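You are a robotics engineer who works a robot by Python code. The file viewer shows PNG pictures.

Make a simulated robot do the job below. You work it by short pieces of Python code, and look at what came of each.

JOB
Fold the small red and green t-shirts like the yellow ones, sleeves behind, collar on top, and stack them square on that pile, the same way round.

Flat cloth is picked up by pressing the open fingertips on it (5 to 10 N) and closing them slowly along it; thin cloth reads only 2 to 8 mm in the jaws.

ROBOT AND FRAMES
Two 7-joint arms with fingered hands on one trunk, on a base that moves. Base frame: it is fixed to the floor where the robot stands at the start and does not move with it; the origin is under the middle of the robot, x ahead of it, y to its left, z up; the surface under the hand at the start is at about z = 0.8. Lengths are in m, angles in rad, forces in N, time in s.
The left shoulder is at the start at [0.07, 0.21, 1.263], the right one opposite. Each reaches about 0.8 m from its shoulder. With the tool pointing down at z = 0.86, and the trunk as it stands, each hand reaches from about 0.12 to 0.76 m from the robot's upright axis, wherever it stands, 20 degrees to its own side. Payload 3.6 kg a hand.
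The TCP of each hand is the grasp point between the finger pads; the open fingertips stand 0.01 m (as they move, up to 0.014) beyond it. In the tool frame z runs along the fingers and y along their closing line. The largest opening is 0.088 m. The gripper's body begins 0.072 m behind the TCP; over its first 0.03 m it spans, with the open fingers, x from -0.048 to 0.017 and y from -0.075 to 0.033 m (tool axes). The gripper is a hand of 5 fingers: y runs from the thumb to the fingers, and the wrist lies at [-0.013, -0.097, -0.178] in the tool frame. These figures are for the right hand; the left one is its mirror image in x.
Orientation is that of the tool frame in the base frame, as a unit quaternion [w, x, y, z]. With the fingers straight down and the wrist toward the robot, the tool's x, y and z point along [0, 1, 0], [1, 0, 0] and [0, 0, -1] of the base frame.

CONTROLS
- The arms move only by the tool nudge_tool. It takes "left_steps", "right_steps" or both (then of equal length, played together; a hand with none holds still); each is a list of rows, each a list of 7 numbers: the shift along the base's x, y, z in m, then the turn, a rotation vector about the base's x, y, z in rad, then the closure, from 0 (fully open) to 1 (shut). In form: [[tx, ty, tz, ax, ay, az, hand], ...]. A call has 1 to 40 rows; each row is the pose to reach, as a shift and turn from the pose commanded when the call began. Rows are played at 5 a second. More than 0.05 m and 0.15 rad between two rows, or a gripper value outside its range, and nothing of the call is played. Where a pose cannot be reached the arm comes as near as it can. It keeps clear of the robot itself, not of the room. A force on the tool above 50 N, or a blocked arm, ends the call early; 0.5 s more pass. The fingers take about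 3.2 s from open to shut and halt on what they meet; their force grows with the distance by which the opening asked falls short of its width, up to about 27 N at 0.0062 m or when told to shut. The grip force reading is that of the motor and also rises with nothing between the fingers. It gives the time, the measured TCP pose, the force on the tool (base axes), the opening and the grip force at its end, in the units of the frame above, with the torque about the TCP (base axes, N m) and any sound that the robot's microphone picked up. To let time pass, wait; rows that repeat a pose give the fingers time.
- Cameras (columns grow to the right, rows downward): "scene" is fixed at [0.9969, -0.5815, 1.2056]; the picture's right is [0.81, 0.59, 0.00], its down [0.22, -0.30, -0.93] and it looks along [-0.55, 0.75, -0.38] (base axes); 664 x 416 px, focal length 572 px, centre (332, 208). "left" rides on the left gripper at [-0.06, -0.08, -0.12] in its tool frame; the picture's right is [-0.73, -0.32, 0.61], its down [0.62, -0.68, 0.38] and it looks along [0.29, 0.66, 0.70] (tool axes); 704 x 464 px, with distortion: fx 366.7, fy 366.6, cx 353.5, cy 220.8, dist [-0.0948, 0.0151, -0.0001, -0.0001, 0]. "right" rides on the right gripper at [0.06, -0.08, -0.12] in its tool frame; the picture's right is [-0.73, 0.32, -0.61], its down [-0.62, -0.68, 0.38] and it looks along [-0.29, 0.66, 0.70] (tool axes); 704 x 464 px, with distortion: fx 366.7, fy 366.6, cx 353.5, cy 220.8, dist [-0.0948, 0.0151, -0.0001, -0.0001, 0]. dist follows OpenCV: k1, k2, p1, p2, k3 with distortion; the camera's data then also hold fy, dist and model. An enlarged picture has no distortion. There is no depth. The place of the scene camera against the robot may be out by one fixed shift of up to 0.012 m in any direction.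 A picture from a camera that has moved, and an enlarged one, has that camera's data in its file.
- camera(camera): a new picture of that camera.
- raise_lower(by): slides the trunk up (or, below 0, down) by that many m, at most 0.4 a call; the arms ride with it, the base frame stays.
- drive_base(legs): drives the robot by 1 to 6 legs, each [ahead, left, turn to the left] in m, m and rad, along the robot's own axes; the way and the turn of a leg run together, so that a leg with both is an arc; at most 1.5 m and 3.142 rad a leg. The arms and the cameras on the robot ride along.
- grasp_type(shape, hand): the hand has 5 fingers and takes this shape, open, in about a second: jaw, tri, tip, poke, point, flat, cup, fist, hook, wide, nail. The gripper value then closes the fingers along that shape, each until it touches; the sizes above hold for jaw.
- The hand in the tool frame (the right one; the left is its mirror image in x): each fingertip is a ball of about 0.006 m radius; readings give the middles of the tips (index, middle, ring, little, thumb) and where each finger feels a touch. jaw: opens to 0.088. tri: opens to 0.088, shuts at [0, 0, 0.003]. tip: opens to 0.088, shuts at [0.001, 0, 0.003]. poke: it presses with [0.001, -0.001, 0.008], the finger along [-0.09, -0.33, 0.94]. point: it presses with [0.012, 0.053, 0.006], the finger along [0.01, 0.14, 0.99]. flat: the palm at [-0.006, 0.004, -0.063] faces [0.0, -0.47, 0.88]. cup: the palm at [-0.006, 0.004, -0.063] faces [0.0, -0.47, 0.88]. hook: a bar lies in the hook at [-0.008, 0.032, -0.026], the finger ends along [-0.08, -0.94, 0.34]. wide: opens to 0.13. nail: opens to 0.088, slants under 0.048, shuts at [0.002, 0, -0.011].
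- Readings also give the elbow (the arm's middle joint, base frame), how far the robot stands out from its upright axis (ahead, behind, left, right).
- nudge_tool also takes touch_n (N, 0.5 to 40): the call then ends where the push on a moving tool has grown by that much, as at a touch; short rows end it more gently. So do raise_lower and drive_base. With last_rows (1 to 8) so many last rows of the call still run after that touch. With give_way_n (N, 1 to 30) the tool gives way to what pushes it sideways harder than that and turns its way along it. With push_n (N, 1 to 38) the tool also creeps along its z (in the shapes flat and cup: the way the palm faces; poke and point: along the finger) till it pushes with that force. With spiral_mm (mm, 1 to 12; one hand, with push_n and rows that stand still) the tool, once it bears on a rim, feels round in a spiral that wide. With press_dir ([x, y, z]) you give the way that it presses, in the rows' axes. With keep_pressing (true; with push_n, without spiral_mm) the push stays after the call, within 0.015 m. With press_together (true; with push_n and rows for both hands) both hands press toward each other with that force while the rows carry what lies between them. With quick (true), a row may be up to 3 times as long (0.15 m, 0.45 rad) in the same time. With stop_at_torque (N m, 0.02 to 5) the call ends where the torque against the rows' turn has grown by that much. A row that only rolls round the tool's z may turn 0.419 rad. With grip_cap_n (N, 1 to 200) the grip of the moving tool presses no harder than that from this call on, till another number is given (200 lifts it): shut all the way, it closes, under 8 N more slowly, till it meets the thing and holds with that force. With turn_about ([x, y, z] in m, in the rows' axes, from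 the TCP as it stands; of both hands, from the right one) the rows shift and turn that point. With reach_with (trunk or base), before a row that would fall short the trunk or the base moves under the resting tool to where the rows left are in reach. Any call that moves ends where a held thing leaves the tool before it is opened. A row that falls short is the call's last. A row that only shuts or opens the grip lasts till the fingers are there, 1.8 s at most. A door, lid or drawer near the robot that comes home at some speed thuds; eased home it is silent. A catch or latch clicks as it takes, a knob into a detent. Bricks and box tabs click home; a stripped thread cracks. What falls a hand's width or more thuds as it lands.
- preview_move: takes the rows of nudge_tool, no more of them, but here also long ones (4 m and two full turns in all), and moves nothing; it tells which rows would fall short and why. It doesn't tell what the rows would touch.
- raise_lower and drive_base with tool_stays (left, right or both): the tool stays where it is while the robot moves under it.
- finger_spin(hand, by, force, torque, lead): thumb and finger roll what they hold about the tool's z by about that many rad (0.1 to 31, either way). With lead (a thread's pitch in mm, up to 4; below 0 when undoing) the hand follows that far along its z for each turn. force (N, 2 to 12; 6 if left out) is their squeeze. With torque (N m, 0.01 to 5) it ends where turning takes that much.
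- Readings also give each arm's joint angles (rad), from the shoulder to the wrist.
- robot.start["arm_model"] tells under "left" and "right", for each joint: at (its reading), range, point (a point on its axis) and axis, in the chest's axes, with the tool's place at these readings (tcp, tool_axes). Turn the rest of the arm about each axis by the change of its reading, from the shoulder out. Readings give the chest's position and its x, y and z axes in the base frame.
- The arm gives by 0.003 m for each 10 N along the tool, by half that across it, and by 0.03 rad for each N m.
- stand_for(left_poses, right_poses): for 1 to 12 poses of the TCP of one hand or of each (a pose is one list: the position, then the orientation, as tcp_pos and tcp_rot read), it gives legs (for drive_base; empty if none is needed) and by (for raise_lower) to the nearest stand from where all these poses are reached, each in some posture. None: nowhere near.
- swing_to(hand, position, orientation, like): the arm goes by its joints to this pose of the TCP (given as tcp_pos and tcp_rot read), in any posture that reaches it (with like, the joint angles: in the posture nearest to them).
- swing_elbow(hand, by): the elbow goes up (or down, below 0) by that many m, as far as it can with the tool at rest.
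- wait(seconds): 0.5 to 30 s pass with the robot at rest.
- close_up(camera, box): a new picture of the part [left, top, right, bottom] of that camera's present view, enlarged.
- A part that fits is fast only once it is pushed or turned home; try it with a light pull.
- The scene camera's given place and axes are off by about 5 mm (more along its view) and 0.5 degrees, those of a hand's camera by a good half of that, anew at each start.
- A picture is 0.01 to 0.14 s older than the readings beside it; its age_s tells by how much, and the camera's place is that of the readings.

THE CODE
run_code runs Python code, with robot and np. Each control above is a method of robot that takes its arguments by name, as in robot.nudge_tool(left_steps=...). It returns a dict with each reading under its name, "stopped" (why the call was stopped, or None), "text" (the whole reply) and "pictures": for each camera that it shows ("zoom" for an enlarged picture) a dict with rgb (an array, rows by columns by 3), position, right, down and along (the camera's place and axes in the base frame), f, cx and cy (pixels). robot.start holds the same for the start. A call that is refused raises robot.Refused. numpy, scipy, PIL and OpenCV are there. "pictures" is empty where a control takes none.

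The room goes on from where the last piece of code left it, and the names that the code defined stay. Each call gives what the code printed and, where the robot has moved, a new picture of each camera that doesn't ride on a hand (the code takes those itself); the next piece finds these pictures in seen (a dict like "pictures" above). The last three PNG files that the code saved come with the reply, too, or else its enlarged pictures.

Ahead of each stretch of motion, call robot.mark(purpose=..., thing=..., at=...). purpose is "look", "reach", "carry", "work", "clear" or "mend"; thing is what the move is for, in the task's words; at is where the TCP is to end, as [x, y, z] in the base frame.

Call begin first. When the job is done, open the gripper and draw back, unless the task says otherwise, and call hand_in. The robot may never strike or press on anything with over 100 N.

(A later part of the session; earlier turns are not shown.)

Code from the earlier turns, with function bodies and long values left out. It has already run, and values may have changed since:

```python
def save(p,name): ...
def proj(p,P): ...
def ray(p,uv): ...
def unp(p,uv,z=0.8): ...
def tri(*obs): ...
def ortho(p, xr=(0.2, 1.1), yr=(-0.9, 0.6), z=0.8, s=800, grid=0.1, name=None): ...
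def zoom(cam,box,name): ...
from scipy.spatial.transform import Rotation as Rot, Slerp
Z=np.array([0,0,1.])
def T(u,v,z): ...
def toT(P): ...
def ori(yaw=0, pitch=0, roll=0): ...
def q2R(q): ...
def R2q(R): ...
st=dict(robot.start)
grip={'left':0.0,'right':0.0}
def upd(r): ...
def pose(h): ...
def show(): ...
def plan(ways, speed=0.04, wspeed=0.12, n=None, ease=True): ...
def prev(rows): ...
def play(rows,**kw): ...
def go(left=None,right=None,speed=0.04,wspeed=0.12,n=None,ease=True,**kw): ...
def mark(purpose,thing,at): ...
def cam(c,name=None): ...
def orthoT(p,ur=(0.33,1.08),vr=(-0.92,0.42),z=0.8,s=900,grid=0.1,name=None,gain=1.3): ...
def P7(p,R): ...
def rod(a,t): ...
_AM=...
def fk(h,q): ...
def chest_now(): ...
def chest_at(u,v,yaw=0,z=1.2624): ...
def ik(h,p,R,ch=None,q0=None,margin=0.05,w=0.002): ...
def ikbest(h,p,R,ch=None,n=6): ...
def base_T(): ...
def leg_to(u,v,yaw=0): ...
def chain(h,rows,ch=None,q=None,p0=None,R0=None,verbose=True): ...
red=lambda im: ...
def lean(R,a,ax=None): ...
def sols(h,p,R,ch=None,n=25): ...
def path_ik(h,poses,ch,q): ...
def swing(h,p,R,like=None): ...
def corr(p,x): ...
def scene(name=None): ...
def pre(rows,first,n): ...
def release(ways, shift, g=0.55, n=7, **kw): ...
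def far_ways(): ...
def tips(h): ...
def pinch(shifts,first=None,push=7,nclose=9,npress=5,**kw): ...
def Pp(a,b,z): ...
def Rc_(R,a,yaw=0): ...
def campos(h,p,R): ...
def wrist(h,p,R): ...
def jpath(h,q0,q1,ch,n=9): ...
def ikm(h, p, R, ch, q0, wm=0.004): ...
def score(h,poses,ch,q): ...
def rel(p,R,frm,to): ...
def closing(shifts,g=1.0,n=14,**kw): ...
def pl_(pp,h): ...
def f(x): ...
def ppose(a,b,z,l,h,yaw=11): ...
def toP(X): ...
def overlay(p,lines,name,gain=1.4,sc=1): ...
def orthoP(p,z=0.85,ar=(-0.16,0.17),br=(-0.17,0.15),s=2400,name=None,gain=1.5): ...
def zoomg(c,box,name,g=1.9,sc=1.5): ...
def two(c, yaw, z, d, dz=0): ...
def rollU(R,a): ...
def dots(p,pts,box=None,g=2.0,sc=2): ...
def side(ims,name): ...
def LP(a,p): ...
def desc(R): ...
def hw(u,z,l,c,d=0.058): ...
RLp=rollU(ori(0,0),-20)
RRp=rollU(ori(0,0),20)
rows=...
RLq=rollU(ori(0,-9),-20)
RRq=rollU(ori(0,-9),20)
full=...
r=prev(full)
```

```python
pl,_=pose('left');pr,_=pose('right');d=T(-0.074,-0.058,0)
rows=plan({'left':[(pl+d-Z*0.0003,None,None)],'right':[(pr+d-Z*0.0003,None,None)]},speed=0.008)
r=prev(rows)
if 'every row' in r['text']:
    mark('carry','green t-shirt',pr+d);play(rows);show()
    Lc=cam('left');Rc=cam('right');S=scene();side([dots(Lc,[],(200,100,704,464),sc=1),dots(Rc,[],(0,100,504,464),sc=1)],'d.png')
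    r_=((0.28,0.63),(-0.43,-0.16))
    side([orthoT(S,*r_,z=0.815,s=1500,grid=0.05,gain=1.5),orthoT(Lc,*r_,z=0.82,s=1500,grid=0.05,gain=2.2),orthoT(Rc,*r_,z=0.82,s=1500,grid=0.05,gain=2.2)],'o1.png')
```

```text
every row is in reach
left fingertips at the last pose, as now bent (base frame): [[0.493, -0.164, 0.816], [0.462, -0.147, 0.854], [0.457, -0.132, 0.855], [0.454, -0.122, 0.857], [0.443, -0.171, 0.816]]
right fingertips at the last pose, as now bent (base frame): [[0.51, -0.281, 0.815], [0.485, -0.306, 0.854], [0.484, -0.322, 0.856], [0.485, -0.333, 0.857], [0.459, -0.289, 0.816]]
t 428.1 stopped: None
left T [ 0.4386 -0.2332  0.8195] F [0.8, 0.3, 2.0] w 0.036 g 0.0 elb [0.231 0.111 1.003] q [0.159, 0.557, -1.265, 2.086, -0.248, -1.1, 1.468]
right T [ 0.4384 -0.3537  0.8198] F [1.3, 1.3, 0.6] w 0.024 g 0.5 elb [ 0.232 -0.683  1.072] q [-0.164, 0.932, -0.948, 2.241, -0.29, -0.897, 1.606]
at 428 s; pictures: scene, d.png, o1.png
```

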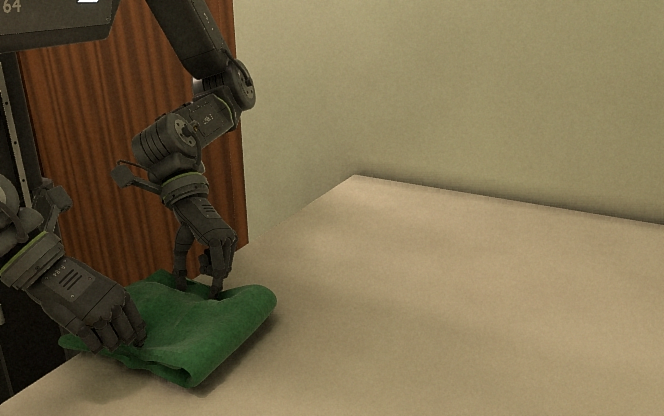

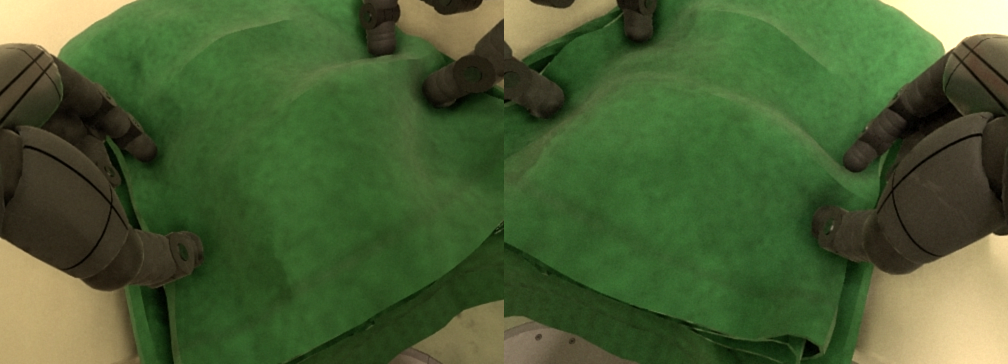

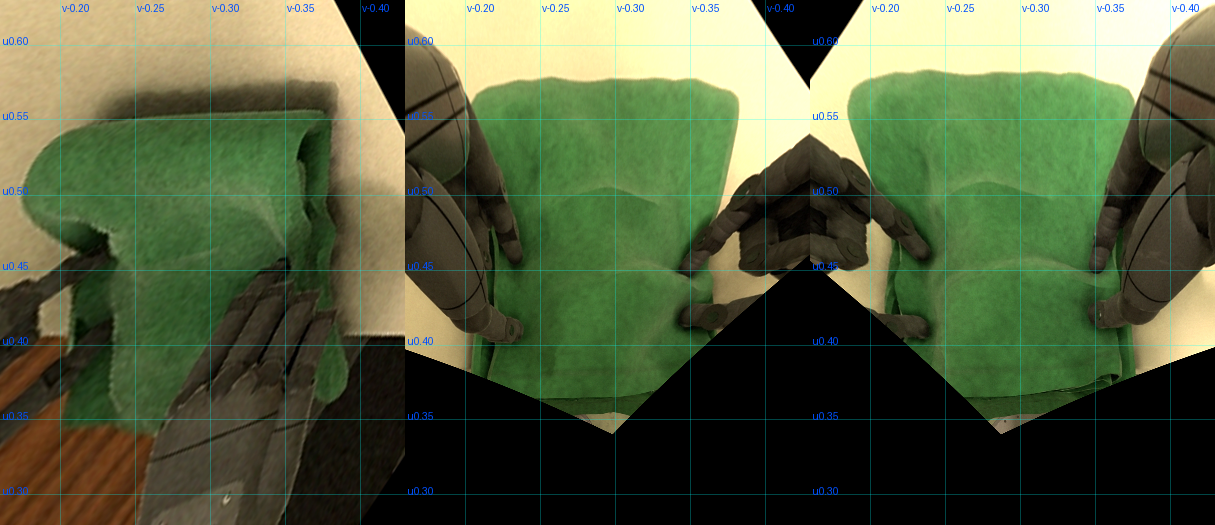

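```python
pl,_=pose('left');pr,_=pose('right')
mark('carry','green t-shirt',pr+T(-0.018,0,0))
go(left=[(pl+T(-0.010,0,0),None,None)],right=[(pr+T(-0.018,0,-0.0005),None,None)],speed=0.006);show()
pl,_=pose('left');pr,_=pose('right')
rows=plan({'left':[(pl+T(0,0.002,0.025),None,0.5),(T(0.40,-0.21,0.90),None,0.4)],'right':[(pr+T(0,-0.002,0.025),None,0.5),(T(0.40,-0.375,0.90),None,0.4)]},speed=0.025)
r=prev(rows)
if 'every row' in r['text']:
    mark('clear','green t-shirt',T(0.40,-0.375,0.90));play(rows);show()
    Lc=cam('left','L.png');Rc=cam('right','R.png');S=scene()
    r_=((0.28,0.63),(-0.43,-0.16))
    side([orthoT(S,*r_,z=0.815,s=1500,grid=0.05,gain=1.5),orthoT(Lc,*r_,z=0.82,s=1500,grid=0.05,gain=2.2),orthoT(Rc,*r_,z=0.82,s=1500,grid=0.05,gain=2.2)],'o1.png')
```

```text
t 429.8 stopped: None
left T [ 0.4283 -0.2334  0.8194] F [0.8, -0.7, 1.3] w 0.0393 g 0.1 elb [0.224 0.113 1.003] q [0.136, 0.565, -1.274, 2.103, -0.278, -1.107, 1.475]
right T [ 0.4205 -0.3541  0.8191] F [2.7, 0.7, 0.6] w 0.024 g 0.4 elb [ 0.224 -0.686  1.075] q [-0.204, 0.946, -0.97, 2.264, -0.36, -0.908, 1.649]
right hand would fall short: row 5, 6 (row 5: joint 4 at its end (1 is at the shoulder); short by 0.013 m and 0.0 rad; the last pose is in reach with the trunk moved by 0.05 m; with reach_with the robot looks for a place from which the rows are in reach)
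left fingertips at the last pose, as now bent (base frame): [[0.452, -0.147, 0.896], [0.421, -0.13, 0.934], [0.415, -0.115, 0.936], [0.413, -0.105, 0.938], [0.401, -0.154, 0.897]]
right fingertips at the last pose, as now bent (base frame): [[0.467, -0.309, 0.896], [0.449, -0.333, 0.935], [0.449, -0.349, 0.937], [0.45, -0.36, 0.938], [0.434, -0.313, 0.898]]
at 430 s; pictures: scene
```

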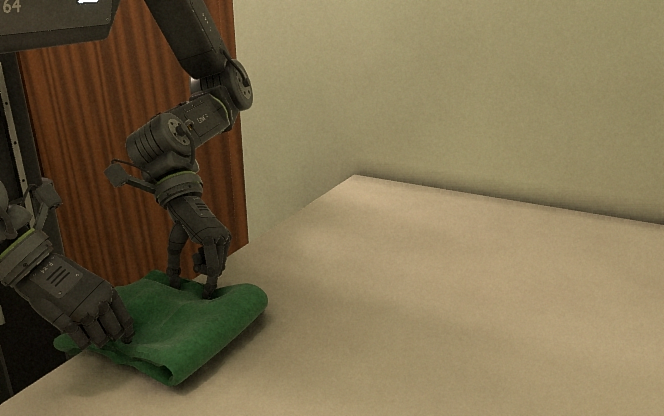

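```python
pl,_=pose('left');pr,_=pose('right')
rows=plan({'left':[(pl+T(0,0.002,0.025),None,0.5),(T(0.428,-0.222,0.872),None,0.45)],'right':[(pr+T(0,-0.002,0.025),None,0.5),(T(0.424,-0.362,0.872),None,0.45)]},speed=0.025)
r=prev(rows)
if 'every row' in r['text']:
    mark('clear','green t-shirt',T(0.424,-0.362,0.872));play(rows);show()
    Lc=cam('left','L.png');Rc=cam('right','R.png');S=scene()
    r_=((0.28,0.63),(-0.43,-0.16))
    side([orthoT(S,*r_,z=0.815,s=1500,grid=0.05,gain=1.5),orthoT(Lc,*r_,z=0.82,s=1500,grid=0.05,gain=2.2),orthoT(Rc,*r_,z=0.82,s=1500,grid=0.05,gain=2.2)],'o1.png')
print(_AM['right'][5].T,_AM['left'][5].T)
```

```text
every row is in reach
left fingertips at the last pose, as now bent (base frame): [[0.481, -0.154, 0.868], [0.45, -0.137, 0.906], [0.445, -0.122, 0.908], [0.442, -0.112, 0.91], [0.431, -0.161, 0.869]]
right fingertips at the last pose, as now bent (base frame): [[0.489, -0.292, 0.868], [0.471, -0.317, 0.907], [0.471, -0.332, 0.909], [0.472, -0.344, 0.91], [0.456, -0.297, 0.87]]
t 431.0 stopped: None
left T [ 0.4278 -0.2223  0.8715] F [0.7, -0.9, -0.1] w 0.0471 g 0.0 elb [0.232 0.127 1.012] q [0.173, 0.614, -1.25, 2.292, -0.194, -1.25, 1.428]
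right T [ 0.424  -0.3619  0.8715] F [1.2, 0.8, -1.1] w 0.0465 g 0.1 elb [ 0.234 -0.705  1.099] q [-0.192, 1.045, -0.923, 2.447, -0.255, -1.011, 1.616]
[[-1.1519 -0.4014 -2.5656  0.0349 -2.8623 -1.4137 -3.002 ]
 [ 2.9671  2.5656  2.5656  2.5133  2.8623  1.4137  3.002 ]] [[-1.1519 -0.4014 -2.5656  0.0349 -2.8623 -1.4137 -3.002 ]
 [ 2.9671  2.5656  2.5656  2.5133  2.8623  1.4137  3.002 ]]
at 431 s; pictures: scene, L.png, R.png, o1.png
```

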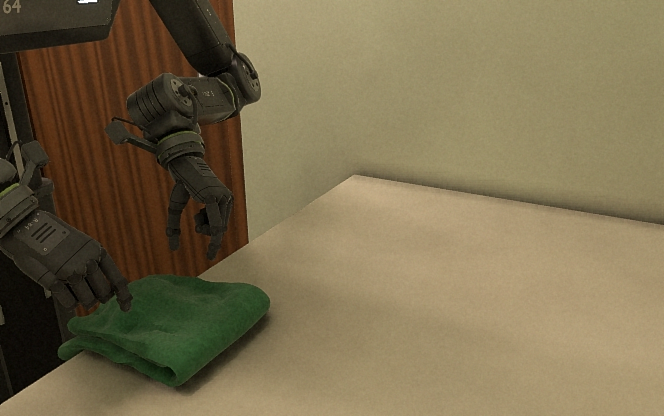

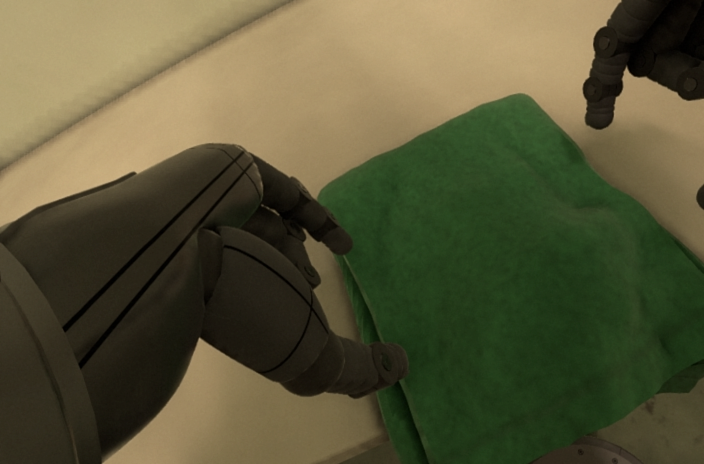

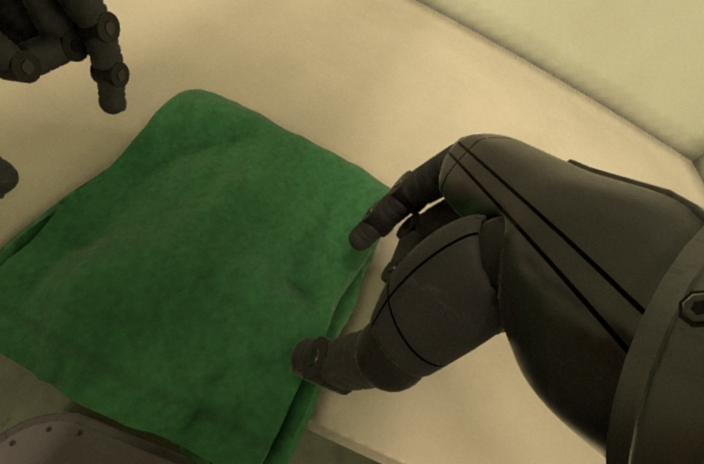

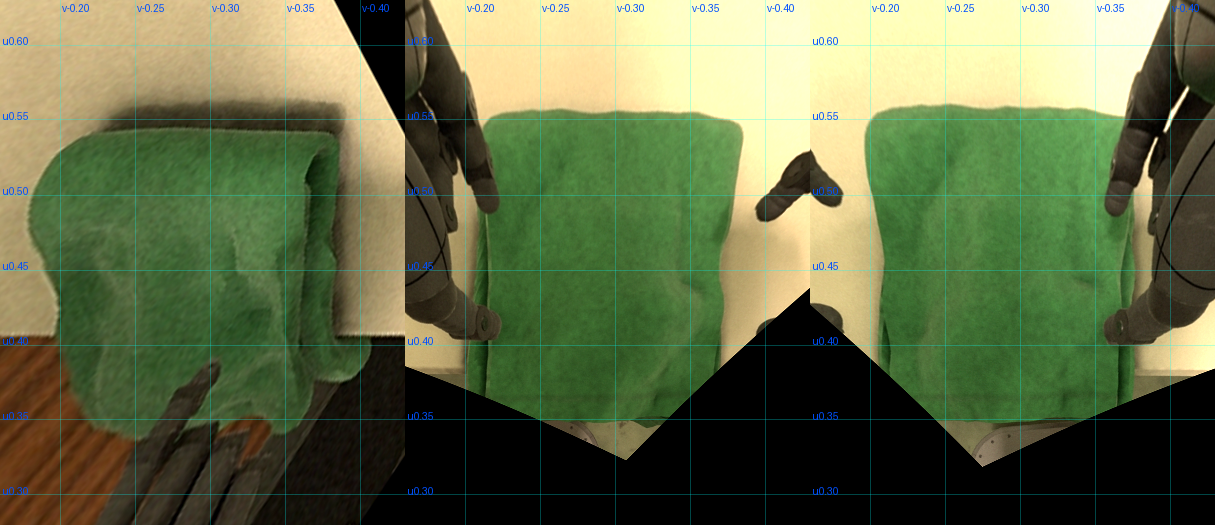

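```python
def sim(h,seq,q,verbose=True,ns=8):
    # seq: [(pos,R,(u,v,yaw,z))]
    rg=_AM[h][5];q=np.array(q,float);E=0;out=[]
    for a,b in zip(seq[:-1],seq[1:]):
        sl=Slerp([0,1],Rot.concatenate([a[1],b[1]]));dq=0;ev=[];Em=0
        for s in np.arange(1,ns+1)/ns:
            c=np.array(a[2])+(np.array(b[2])-np.array(a[2]))*s
            q1,e,J=ikm(h,a[0]+(b[0]-a[0])*s,sl(s),chest_at(*c),q);dq=max(dq,np.abs(q1-q).max());q=q1;ev.append(J[3][1]);Em=max(Em,e)
        out.append((Em,q,J[3]))
        if verbose: print('  ',h[0],np.round(toT(b[0]),3),'err %.4f dq %.2f'%(Em,dq),np.round(q,2),'elb',np.round(J[3],2),'%.2f %.2f'%(min(ev),max(ev)))
    return out
def ride(p,R,c0,c1):
    a,A=chest_at(*c0);b,B=chest_at(*c1);M=B@A.T;return b+M@(p-a),Rot.from_matrix(M)*R
cnow=(*base_T(),toT(chest_now()[0])[2]);print(cnow)
vc=-0.292
for cz in (1.27,1.15,1.05):
    cg=(-0.08,-0.095,-10,cz);print('chest',cz)
    for h,Rg,dv in(('left',ori(-48,75),0.057),('right',ori(-15,75),-0.057)):
        p,R=pose(h);p1,R1=ride(p,R,cnow,(*cg[:3],cnow[3]))
        seq=[(p1,R1,(*cg[:3],cnow[3])),(T(0.28,vc+dv*1.6,0.79),Rg,cg),(T(0.368,vc+dv,0.805),Rg,cg),(T(0.375,vc+dv,0.86),lean(Rg,10),(*cg[:3],cz+0.05)),(T(0.42,vc+dv,0.935),lean(Rg,25),(*cg[:3],cz+0.13)),(T(0.47,vc+dv,0.995),lean(Rg,38),(*cg[:3],cz+0.19)),(T(0.47,vc+dv,1.10),lean(Rg,48),(*cg[:3],1.39))]
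        sim(h,seq,st[h+'_joint angles'])
```

```text
(np.float64(0.1428732407029502), np.float64(-0.24752674015353746), np.float64(4.892620847035099), np.float64(1.2729))
chest 1.27
   l [ 0.28  -0.201  0.79 ] err 0.0001 dq 0.33 [ 0.26  0.22 -1.51  0.89 -2.22 -1.3   2.78] elb [0.11 0.12 0.98] 0.12 0.25
   l [ 0.368 -0.235  0.805] err 0.0001 dq 0.06 [ 0.43  0.06 -1.49  0.61 -2.19 -1.26  2.96] elb [0.15 0.07 0.99] 0.07 0.12
   l [ 0.375 -0.235  0.86 ] err 0.0001 dq 0.04 [ 0.51  0.18 -1.64  0.89 -1.9  -1.12  2.89] elb [0.17 0.1  1.05] 0.07 0.10
   l [ 0.42  -0.235  0.935] err 0.0017 dq 0.05 [ 0.67  0.22 -1.79  0.96 -1.57 -0.95  2.98] elb [0.21 0.11 1.16] 0.10 0.11
   l [ 0.47  -0.235  0.995] err 0.0117 dq 0.05 [ 0.64  0.24 -1.49  0.99 -1.57 -0.57  2.98] elb [0.21 0.11 1.22] 0.11 0.11
   l [ 0.47  -0.235  1.1  ] err 0.0031 dq 0.22 [ 0.97  0.54 -1.54  1.68 -0.48 -0.58  2.23] elb [0.27 0.19 1.23] 0.13 0.19
   r [ 0.28  -0.383  0.79 ] err 0.0001 dq 0.31 [-0.12  0.37 -0.72  1.05 -2.24 -1.35  2.71] elb [-0.08 -0.4   0.98] -0.55 -0.40
   r [ 0.368 -0.349  0.805] err 0.0000 dq 0.09 [ 0.01  0.16 -0.53  0.93 -2.45 -1.17  2.73] elb [-0.03 -0.35  0.97] -0.39 -0.35
   r [ 0.375 -0.349  0.86 ] err 0.0000 dq 0.04 [-0.08  0.2  -0.47  1.21 -2.34 -0.87  2.54] elb [-0.06 -0.36  1.02] -0.36 -0.35
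   r [ 0.42  -0.349  0.935] err 0.0000 dq 0.06 [-0.06  0.08 -0.27  1.32 -2.19 -0.43  2.21] elb [-0.04 -0.33  1.09] -0.36 -0.33
   r [ 0.47  -0.349  0.995] err 0.0001 dq 0.11 [ 0.1  -0.32  0.24  1.29 -2.29  0.06  1.76] elb [ 0.02 -0.23  1.17] -0.32 -0.23
   r [ 0.47  -0.349  1.1  ] err 0.0524 dq 0.45 [ 0.13 -0.38  0.28  1.88 -2.84  0.77  2.3 ] elb [ 0.03 -0.22  1.11] -0.22 -0.22
chest 1.15
   l [ 0.28  -0.201  0.79 ] err 0.0000 dq 0.28 [ 0.32  0.51 -1.5   1.62 -2.01 -1.04  2.41] elb [0.13 0.21 0.88] 0.21 0.25
   l [ 0.368 -0.235  0.805] err 0.0000 dq 0.03 [ 0.48  0.41 -1.44  1.45 -1.95 -0.93  2.53] elb [0.18 0.17 0.89] 0.17 0.20
   l [ 0.375 -0.235  0.86 ] err 0.0000 dq 0.03 [ 0.46  0.44 -1.38  1.56 -1.77 -0.79  2.48] elb [0.17 0.18 0.94] 0.17 0.18
   l [ 0.42  -0.235  0.935] err 0.0000 dq 0.04 [ 0.51  0.44 -1.28  1.56 -1.46 -0.58  2.45] elb [0.19 0.18 1.03] 0.18 0.18
   l [ 0.47  -0.235  0.995] err 0.0000 dq 0.06 [ 0.64  0.43 -1.26  1.48 -1.06 -0.42  2.35] elb [0.22 0.17 1.11] 0.17 0.18
   l [ 0.47  -0.235  1.1  ] err 0.0000 dq 0.10 [ 0.9   0.53 -1.44  1.68 -0.44 -0.55  2.12] elb [0.26 0.19 1.22] 0.17 0.19
   r [ 0.28  -0.383  0.79 ] err 0.0000 dq 0.24 [-0.27  0.65 -0.71  1.73 -1.99 -1.17  2.34] elb [-0.13 -0.47  0.9 ] -0.55 -0.47
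   r [ 0.368 -0.349  0.805] err 0.0000 dq 0.06 [-0.09  0.44 -0.65  1.63 -2.   -0.97  2.26] elb [-0.07 -0.43  0.86] -0.46 -0.43
   r [ 0.375 -0.349  0.86 ] err 0.0000 dq 0.04 [-0.15  0.42 -0.56  1.79 -1.77 -0.76  1.97] elb [-0.09 -0.42  0.91] -0.43 -0.42
   r [ 0.42  -0.349  0.935] err 0.0000 dq 0.09 [-0.03  0.36 -0.51  1.82 -1.14 -0.63  1.33] elb [-0.05 -0.41  0.99] -0.42 -0.41
   r [ 0.47  -0.349  0.995] err 0.0000 dq 0.08 [ 0.23  0.39 -0.61  1.74 -0.61 -0.8   0.94] elb [ 0.02 -0.43  1.06] -0.43 -0.41
   r [ 0.47  -0.349  1.1  ] err 0.0000 dq 0.06 [ 0.37  0.42 -0.6   1.89 -0.24 -1.12  0.65] elb [ 0.06 -0.44  1.13] -0.44 -0.43
chest 1.05
   l [ 0.28  -0.201  0.79 ] err 0.0000 dq 0.23 [ 0.29  0.62 -1.36  2.02 -1.81 -0.82  2.12] elb [0.13 0.24 0.8 ] 0.24 0.25
   l [ 0.368 -0.235  0.805] err 0.0000 dq 0.03 [ 0.47  0.51 -1.28  1.83 -1.7  -0.71  2.21] elb [0.18 0.2  0.8 ] 0.20 0.24
   l [ 0.375 -0.235  0.86 ] err 0.0000 dq 0.04 [ 0.45  0.51 -1.21  1.91 -1.4  -0.63  2.05] elb [0.17 0.2  0.85] 0.20 0.20
   l [ 0.42  -0.235  0.935] err 0.0000 dq 0.06 [ 0.58  0.52 -1.2   1.88 -0.92 -0.58  1.93] elb [0.2  0.2  0.95] 0.20 0.20
   l [ 0.47  -0.235  0.995] err 0.0000 dq 0.05 [ 0.78  0.53 -1.25  1.77 -0.49 -0.55  1.89] elb [0.25 0.19 1.05] 0.19 0.20
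   l [ 0.47  -0.235  1.1  ] err 0.0000 dq 0.02 [ 0.78  0.51 -1.29  1.68 -0.36 -0.5   1.92] elb [0.25 0.19 1.2 ] 0.19 0.19
   r [ 0.28  -0.383  0.79 ] err 0.0000 dq 0.21 [-0.32  0.82 -0.65  2.14 -1.76 -1.11  2.05] elb [-0.13 -0.51  0.83] -0.56 -0.51
   r [ 0.368 -0.349  0.805] err 0.0000 dq 0.04 [-0.06  0.59 -0.67  2.01 -1.65 -0.93  1.88] elb [-0.07 -0.47  0.78] -0.51 -0.47
   r [ 0.375 -0.349  0.86 ] err 0.0000 dq 0.05 [-0.05  0.6  -0.63  2.13 -1.3  -0.86  1.54] elb [-0.07 -0.47  0.84] -0.47 -0.47
   r [ 0.42  -0.349  0.935] err 0.0000 dq 0.07 [ 0.17  0.58 -0.66  2.12 -0.75 -0.95  1.11] elb [-0.01 -0.48  0.92] -0.48 -0.47
   r [ 0.47  -0.349  0.995] err 0.0000 dq 0.06 [ 0.41  0.52 -0.68  1.98 -0.35 -1.09  0.84] elb [ 0.06 -0.47  1.  ] -0.48 -0.47
   r [ 0.47  -0.349  1.1  ] err 0.0000 dq 0.03 [ 0.38  0.42 -0.6   1.89 -0.24 -1.12  0.65] elb [ 0.06 -0.44  1.13] -0.47 -0.44
at 431 s; pictures: none, as the robot has not moved
```

```python
mark('reach','green t-shirt collar end',T(0.275,-0.37,0.79))
upd(robot.drive_base(legs=[leg_to(-0.08,-0.105,-10)]));show();print(base_T())
for h in('left','right'): upd(robot.grasp_type(shape='jaw',hand=h));grip[h]=0
RgL=ori(-48,75);RgR=ori(-15,75);cz=toT(chest_now()[0])[2];dz=cz-1.145
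pL=T(0.366,vc+0.057,0.79);pR=T(0.366,vc-0.057,0.79)
preL=pL+T(-0.09,0.035,dz);preR=pR+T(-0.09,-0.005,dz)
rows=plan({'left':[(preL,RgL,0)],'right':[(preR,RgR,0)]})
print(len(rows['left']),dz)
r=prev(rows)
for h in rows: chain(h,rows[h])
```

```text
t 434.1 stopped: None
left T [ 0.2021 -0.1539  0.8711] F [0.1, -0.7, 0.4] w 0.0471 g 0.1 elb [0.1   0.234 1.012] q [0.173, 0.614, -1.25, 2.29, -0.195, -1.25, 1.428]
right T [ 0.1628 -0.2877  0.871 ] F [1.3, 0.5, -0.9] w 0.0468 g 0.1 elb [-0.109 -0.571  1.098] q [-0.195, 1.042, -0.925, 2.447, -0.264, -1.012, 1.616]
(np.float64(-0.08439273434506454), np.float64(-0.10327960297059322), np.float64(-9.603211369774728))
14 0.1278999999999999
every row is in reach
left fingertips at the last pose, as now bent (base frame): [[0.311, -0.171, 0.966], [0.32, -0.16, 0.965], [0.327, -0.148, 0.967], [0.323, -0.128, 0.968], [0.293, -0.15, 0.869]]
right fingertips at the last pose, as now bent (base frame): [[0.34, -0.306, 0.961], [0.338, -0.32, 0.962], [0.335, -0.334, 0.959], [0.318, -0.346, 0.961], [0.313, -0.308, 0.869]]
left maxerr 0.0000 q [ 0.3116  0.55   -1.4962  1.6622 -2.0148 -1.0282  2.4086] elb [0.1275 0.2102 1.0106] elb v range 0.2101827637770883 0.24563857117518578
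right maxerr 0.0000 q [-0.1292  0.6793 -0.9702  1.7667 -1.8681 -1.327   2.1803] elb [-0.0965 -0.4925  1.0193] elb v range -0.5694999607021436 -0.49248735613985045
at 436 s; pictures: scene
```

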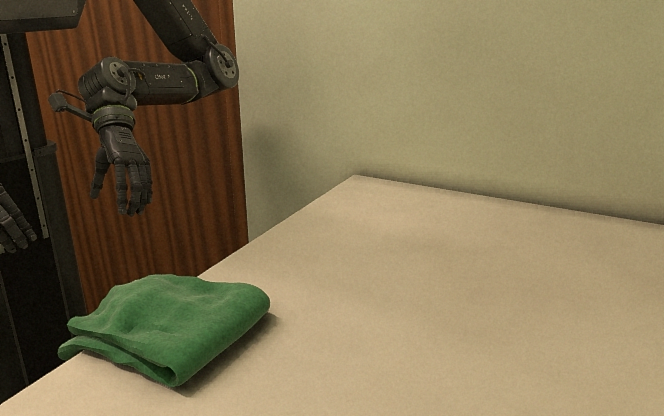

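```python
play(rows);upd(robot.raise_lower(by=-float(dz)));show();print(toT(chest_now()[0]));print(tips('left'),tips('right'))
Lc=cam('left','L.png');Rc=cam('right','R.png');S=scene();zs=zoomg('scene',[0,230,300,416],'zs.png',g=1.6,sc=1.3)
```

```text
t 443.4 stopped: None
left T [ 0.2761 -0.1992  0.79  ] F [-0.9, -2.3, 1.5] w 0.0807 g 0.0 elb [0.116 0.212 0.879] q [0.253, 0.552, -1.424, 1.674, -2.066, -0.986, 2.426]
right T [ 0.2762 -0.3537  0.7907] F [-1.7, 3.1, -7.8] w 0.0825 g 0.1 elb [-0.118 -0.474  0.885] q [-0.239, 0.614, -0.813, 1.772, -1.976, -1.223, 2.218]
[-0.0824 -0.1055  1.1453]
[[ 0.2822 -0.2135  0.8379]
 [ 0.2932 -0.2047  0.8375]
 [ 0.3021 -0.1936  0.8387]
 [ 0.3011 -0.1722  0.8404]
 [ 0.268  -0.1902  0.7411]] [[ 0.2924 -0.3522  0.8371]
 [ 0.289  -0.3659  0.8372]
 [ 0.2831 -0.3795  0.8387]
 [ 0.2644 -0.3881  0.84  ]
 [ 0.2643 -0.3505  0.7417]]
at 444 s; pictures: scene, L.png, R.png, zs.png
```

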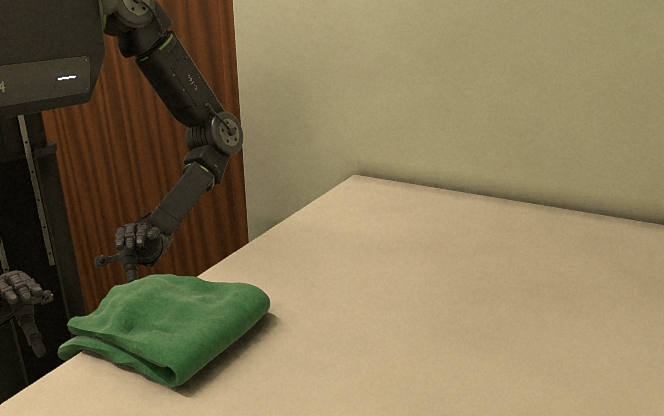

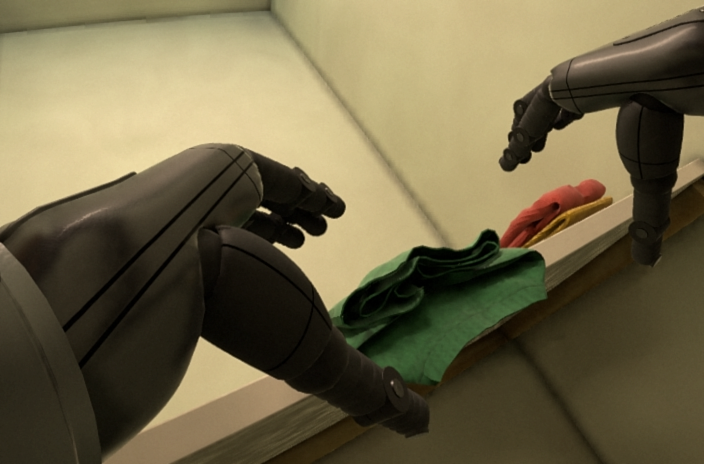

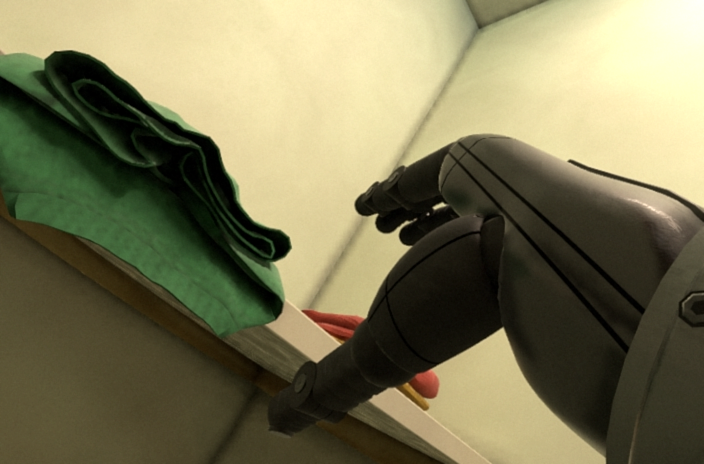

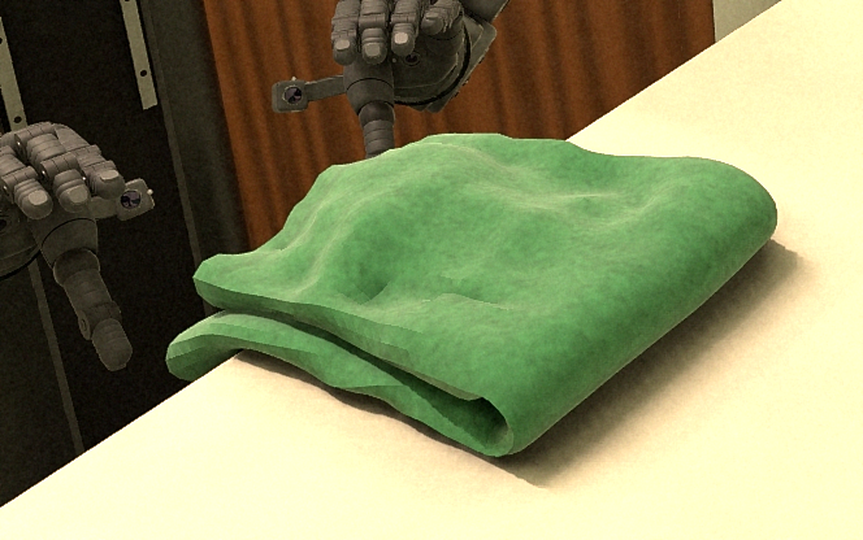

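```python
upd(robot.wait(seconds=0.5));show()
zl=zoomg('left',[310,190,610,410],'zl.png',g=2.2,sc=1.2);zr=zoomg('right',[0,30,400,370],'zr.png',g=2.0,sc=1.2)
for nm,a,b in [('L tip',(437,383),(14,219)),('R tip',(546,298),(219,336)),('R hem',(492,231),(290,247)),('L hem',(343,310),(48,58)),('R shoulder',(544,257),(283,305)),('hem top',(421,246),(207,137))]:
    X,e=tri((Lc,a),(Rc,b));print(nm,toT(X),np.round(e,4))
```

```text
t 446.4 stopped: None
left T [ 0.276  -0.2     0.7899] F [-1.1, -2.0, 2.1] w 0.0807 g 0.0 elb [0.116 0.211 0.879] q [0.253, 0.548, -1.424, 1.672, -2.066, -0.986, 2.426]
right T [ 0.2759 -0.3536  0.7903] F [-1.6, 3.4, -7.7] w 0.0825 g 0.0 elb [-0.118 -0.474  0.885] q [-0.239, 0.613, -0.813, 1.772, -1.977, -1.223, 2.218]
L tip [ 0.3602 -0.2494  0.7433] [0.0002 0.0002]
R tip [ 0.3445 -0.352   0.7521] [0.0002 0.0002]
R hem [ 0.3544 -0.3618  0.8182] [0.0003 0.0003]
L hem [ 0.3472 -0.213   0.8033] [0.0028 0.0028]
R shoulder [ 0.3336 -0.367   0.7798] [0.003 0.003]
hem top [ 0.3355 -0.2803  0.822 ] [0.0001 0.0001]
at 447 s; pictures: scene, zl.png, zr.png
```

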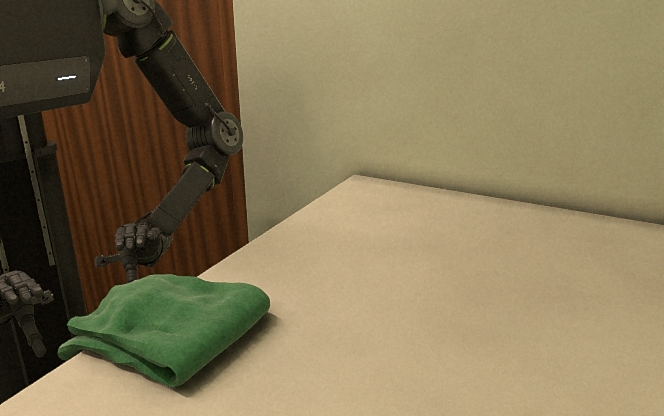

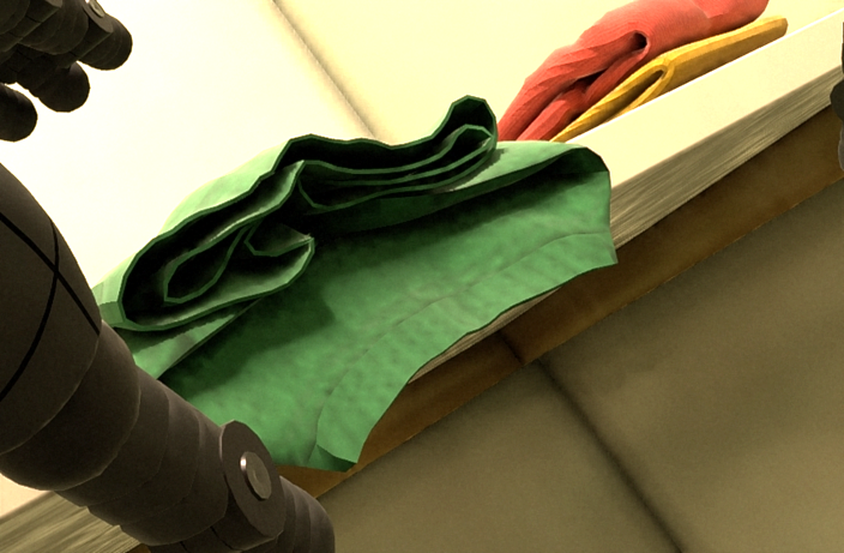

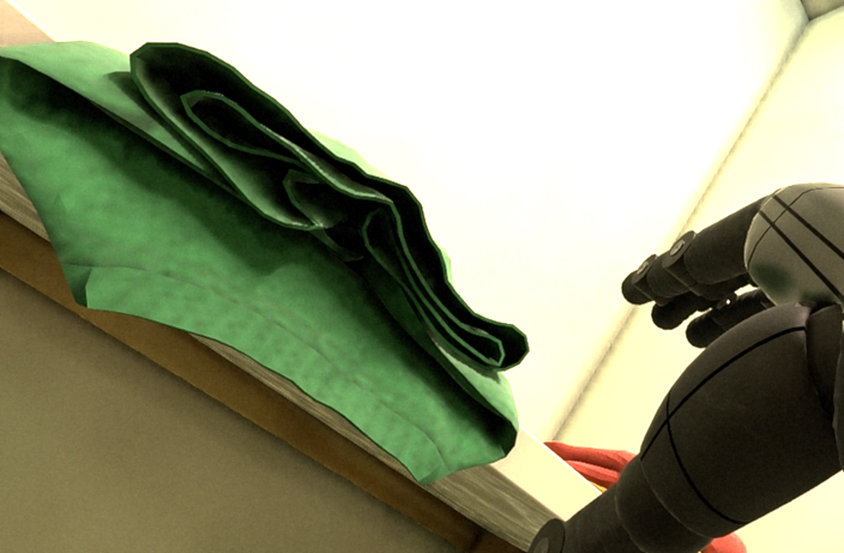

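```python
print([k for k in st.keys()])
for h in('left','right'):
    F=np.array(st[h+'_ft_force']);Tq=np.array(st[h+'_ft_torque']);p,R=pose(h)
    r0=np.cross(F,Tq)/(F@F);print(h,F,Tq,'tool F',R.inv().apply(F),'line pt tool',R.inv().apply(r0),'T',toT(p+r0))
print(st['text'])
```

```text
['stopped', 'text', 'time_s', 'left_tcp_pos', 'left_tcp_rot', 'left_ft_force', 'left_torque', 'left_width', 'left_grip_force', 'left_shape', 'left_fingertips', 'left_joint angles', 'left_elbow', 'right_tcp_pos', 'right_tcp_rot', 'right_ft_force', 'right_torque', 'right_width', 'right_grip_force', 'right_shape', 'right_fingertips', 'right_joint angles', 'right_elbow', 'trunk travel left (down, up)', 'robot x, y, heading', 'stands out', 'chest position', 'chest axes', 'pictures', 'arm_model', "right joints allow a turn about the tool's z of", "left joints allow a turn about the tool's z of", 'left_mean force', 'right_mean force', 'right hand out of reach, approached as far as the arm can', 'left_touch', 'the right forearm leant on something, up to 27 N', 'stops so far', 'stopped in row 25 (right hand)', 'stopped in row 5 (right hand)', 'stopped in row 5 (left hand)']
Traceback (most recent call last):
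  File "code149", line 3, in <module>
    F=np.array(st[h+'_ft_force']);Tq=np.array(st[h+'_ft_torque']);p,R=pose(h)
                                              ~~^^^^^^^^^^^^^^^^
KeyError: 'left_ft_torque'
at 447 s; pictures: none, as the robot has not moved
```

```python
for h in('left','right'):
    F=np.array(st[h+'_ft_force']);Tq=np.array(st[h+'_torque']);p,R=pose(h)
    r0=np.cross(F,Tq)/(F@F);print(h,F,Tq,'tool F',R.inv().apply(F),'line pt tool',R.inv().apply(r0),'T',toT(p+r0))
print(st['text']);print(st['stops so far'],st['the right forearm leant on something, up to 27 N'])
zl=zoomg('left',[480,0,704,280],'zl.png',g=2.2,sc=1.0)
```

```text
left [-1.1 -2.   2.1] [0.12 0.25 0.28] tool F [-2.2505  2.1297 -0.1405] line pt tool [-0.0268 -0.0361 -0.1188] T [ 0.173  -0.1259  0.7863]
right [-1.6  3.4 -7.7] [ 0.07 -1.02 -0.63] tool F [ 3.2257 -7.9373  0.0665] line pt tool [-0.0364 -0.0159 -0.1333] T [ 0.1381 -0.3546  0.8093]
time_s: 446.4
left_tcp_pos: [0.3023, -0.1575, 0.7899]
left_tcp_rot: [0.55, 0.718, 0.34, 0.258]
left_ft_force: [-1.1, -2.0, 2.1]
left_mean force: [-0.96, -2.05, 1.96]
left_torque: [0.12, 0.25, 0.28]
left_width: 0.0807
left_grip_force: 0.0
left_shape: jaw
left_fingertips: [[-0.0052, 0.0501, 0.0017], [0.0088, 0.05, 0.0026], [0.0229, 0.0506, 0.0001], [0.0365, 0.0479, -0.0163], [0.0002, -0.0503, 0.0012]]
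left_joint angles: [0.253, 0.548, -1.424, 1.672, -2.066, -0.986, 2.426]
left_elbow: [0.084, 0.226, 0.879]
right_tcp_pos: [0.3246, -0.3095, 0.7903]
right_tcp_rot: [0.456, 0.591, 0.529, 0.405]
right_ft_force: [-1.6, 3.4, -7.7]
right_mean force: [-1.87, 3.14, -7.89]
right_torque: [0.07, -1.02, -0.63]
right_width: 0.0825
right_grip_force: 0.0
right_shape: jaw
right_fingertips: [[0.0055, 0.0488, 0.0028], [-0.0086, 0.0489, 0.003], [-0.0233, 0.0497, 0.0006], [-0.0364, 0.0469, -0.0151], [0.0003, -0.0505, 0.0007]]
right_joint angles: [-0.239, 0.613, -0.813, 1.772, -1.977, -1.223, 2.218]
right_elbow: [-0.048, -0.486, 0.8851]
trunk travel left (down, up): [-0.681, 0.259]
robot x, y, heading: [-0.0685, -0.1144, -0.021]
stands out: [0.42, 0.27, 0.41, 0.45]
chest position: [-0.066, -0.1164, 1.1453]
chest axes: [[0.9998, -0.0215, -0.001], [0.0215, 0.9998, 0.0003], [0.001, -0.0003, 1.0]]
stops so far: 1
1
at 449 s; pictures: zl.png
```

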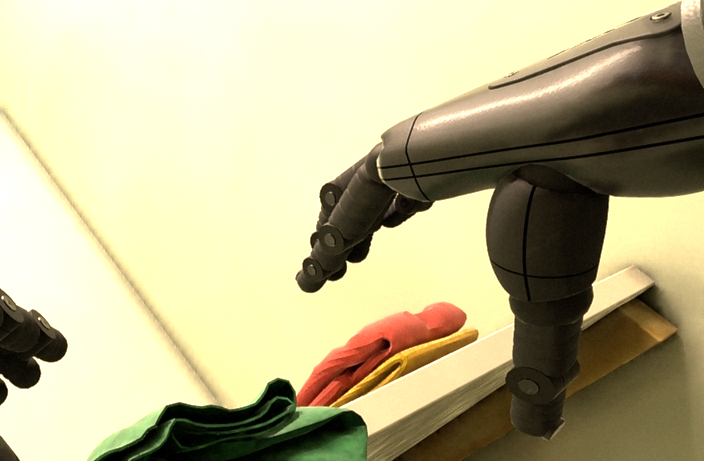

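```python
for h in('left','right'): upd(robot.grasp_type(shape='wide',hand=h));grip[h]=0
show()
for h in('left','right'): print(np.array(st[h+'_fingertips']));print(tips(h))
Lc=cam('left','L.png');Rc=cam('right','R.png');S=scene()
```

```text
t 452.5 stopped: None
left T [ 0.276  -0.2     0.7899] F [-0.7, -2.0, 2.2] w 0.1299 g 0.2 elb [0.116 0.211 0.879] q [0.253, 0.548, -1.426, 1.672, -2.066, -0.986, 2.426]
right T [ 0.2759 -0.3536  0.7903] F [-2.0, 3.5, -8.1] w 0.1278 g 0.0 elb [-0.118 -0.474  0.885] q [-0.239, 0.613, -0.813, 1.772, -1.977, -1.223, 2.218]
[[-0.0052  0.0702 -0.0131]
 [ 0.0088  0.0716 -0.011 ]
 [ 0.0227  0.0708 -0.0149]
 [ 0.0379  0.065  -0.0316]
 [ 0.     -0.0703 -0.0131]]
[[ 0.2762 -0.2076  0.8611]
 [ 0.2882 -0.1999  0.8618]
 [ 0.2959 -0.1877  0.8621]
 [ 0.2953 -0.1644  0.8608]
 [ 0.255  -0.1771  0.7255]]
[[ 0.0049  0.0704 -0.0114]
 [-0.0092  0.0691 -0.0087]
 [-0.0229  0.0678 -0.0115]
 [-0.038   0.0611 -0.0273]
 [-0.002  -0.0701 -0.0122]]
[[ 0.2841 -0.3504  0.8612]
 [ 0.2826 -0.3646  0.8593]
 [ 0.2762 -0.3771  0.8589]
 [ 0.2559 -0.3873  0.8565]
 [ 0.2465 -0.3481  0.7257]]
at 453 s; pictures: scene, L.png, R.png
```

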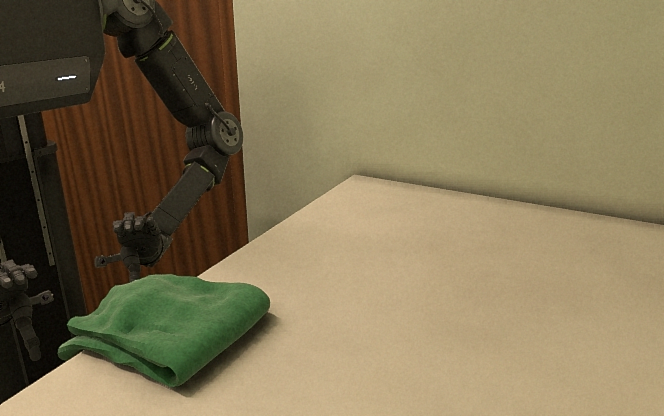

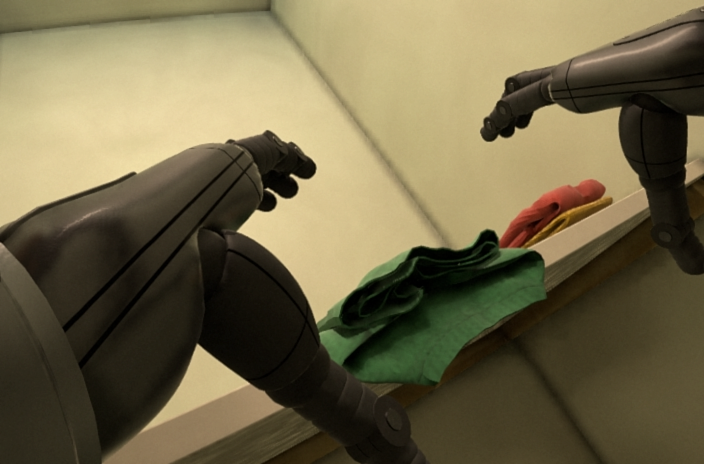

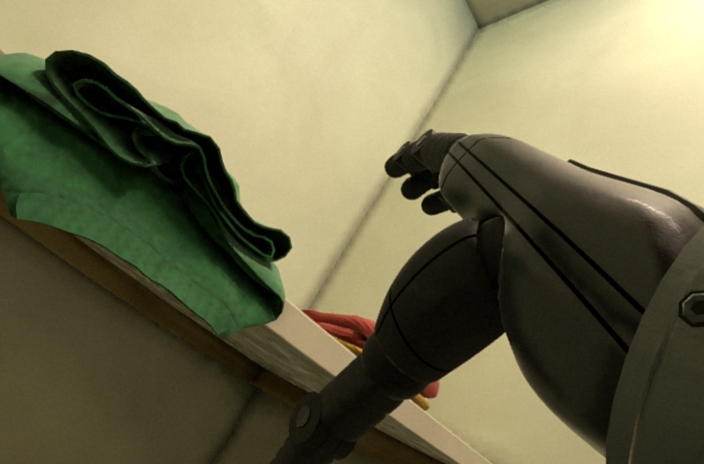

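```python
def tthumb(g):
    y=0.0703-0.0633*g;return np.array([0,-y,np.interp(y,[0.007,0.03,0.05,0.058,0.0703],[0.003,0.005,0.001,-0.003,-0.013])])
def bythumb(u,v,z,R,g): return (T(u,v,z)-R.apply(tthumb(g)),R,g)
RuL=ori(-48,86);RuR=ori(-15,86)
WL=[bythumb(0.325,-0.19,0.724,ori(-48,82),0.12),bythumb(0.371,-0.228,0.727,RuL,0.14)]
WR=[bythumb(0.315,-0.355,0.726,ori(-15,81),0.12),bythumb(0.370,-0.355,0.729,RuR,0.14)]
print([np.round(toT(w[0]),3) for w in WL+WR])
rows=plan({'left':WL,'right':WR},speed=0.02)
r=prev(rows)
for h in rows: chain(h,rows[h])
if 'every row' in r['text']:
    mark('reach','green t-shirt collar end',WR[-1][0]);play(rows);show()
    for h in('left','right'): print(tips(h))
    Lc=cam('left','L.png');Rc=cam('right','R.png');S=scene();zs=zoomg('scene',[0,230,300,416],'zs.png',g=1.6,sc=1.3)
```

```text
[array([ 0.335, -0.202,  0.785]), array([ 0.378, -0.235,  0.788]), array([ 0.331, -0.359,  0.787]), array([ 0.38 , -0.358,  0.79 ])]
every row is in reach
left fingertips at the last pose, as now bent (base frame): [[0.398, -0.176, 0.859], [0.409, -0.167, 0.859], [0.416, -0.154, 0.86], [0.411, -0.131, 0.855], [0.395, -0.166, 0.718]]
right fingertips at the last pose, as now bent (base frame): [[0.422, -0.293, 0.86], [0.423, -0.307, 0.859], [0.419, -0.321, 0.858], [0.401, -0.333, 0.852], [0.411, -0.298, 0.721]]
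left maxerr 0.0000 q [ 0.4746  0.2818 -1.43    1.1243 -2.1792 -1.1929  2.79  ] elb [0.1687 0.1244 0.8783] elb v range 0.124350785895357 0.20951308305947464
right maxerr 0.0000 q [ 0.0935  0.4201 -0.8405  1.3331 -2.0875 -1.2748  2.4263] elb [-0.0233 -0.435   0.8597] elb v range -0.47154352068178623 -0.43495899175802555
t 454.7 stopped: None
left T [ 0.3774 -0.2357  0.7883] F [-1.0, -2.4, 1.6] w 0.1122 g 0.1 elb [0.17  0.127 0.878] q [0.475, 0.293, -1.435, 1.145, -2.182, -1.194, 2.78]
right T [ 0.3799 -0.3577  0.7896] F [-3.1, 3.4, -9.7] w 0.1116 g 0.1 elb [-0.033 -0.426  0.854] q [0.042, 0.389, -0.752, 1.353, -2.164, -1.223, 2.452]
[[ 0.3724 -0.2382  0.8492]
 [ 0.3838 -0.2303  0.8507]
 [ 0.3924 -0.218   0.851 ]
 [ 0.3907 -0.1957  0.8492]
 [ 0.3711 -0.2286  0.7274]]
[[ 0.3804 -0.3522  0.8504]
 [ 0.3778 -0.3672  0.852 ]
 [ 0.3724 -0.3795  0.853 ]
 [ 0.3517 -0.3885  0.849 ]
 [ 0.3697 -0.3549  0.7283]]
at 455 s; pictures: scene, L.png, R.png, zs.png
```

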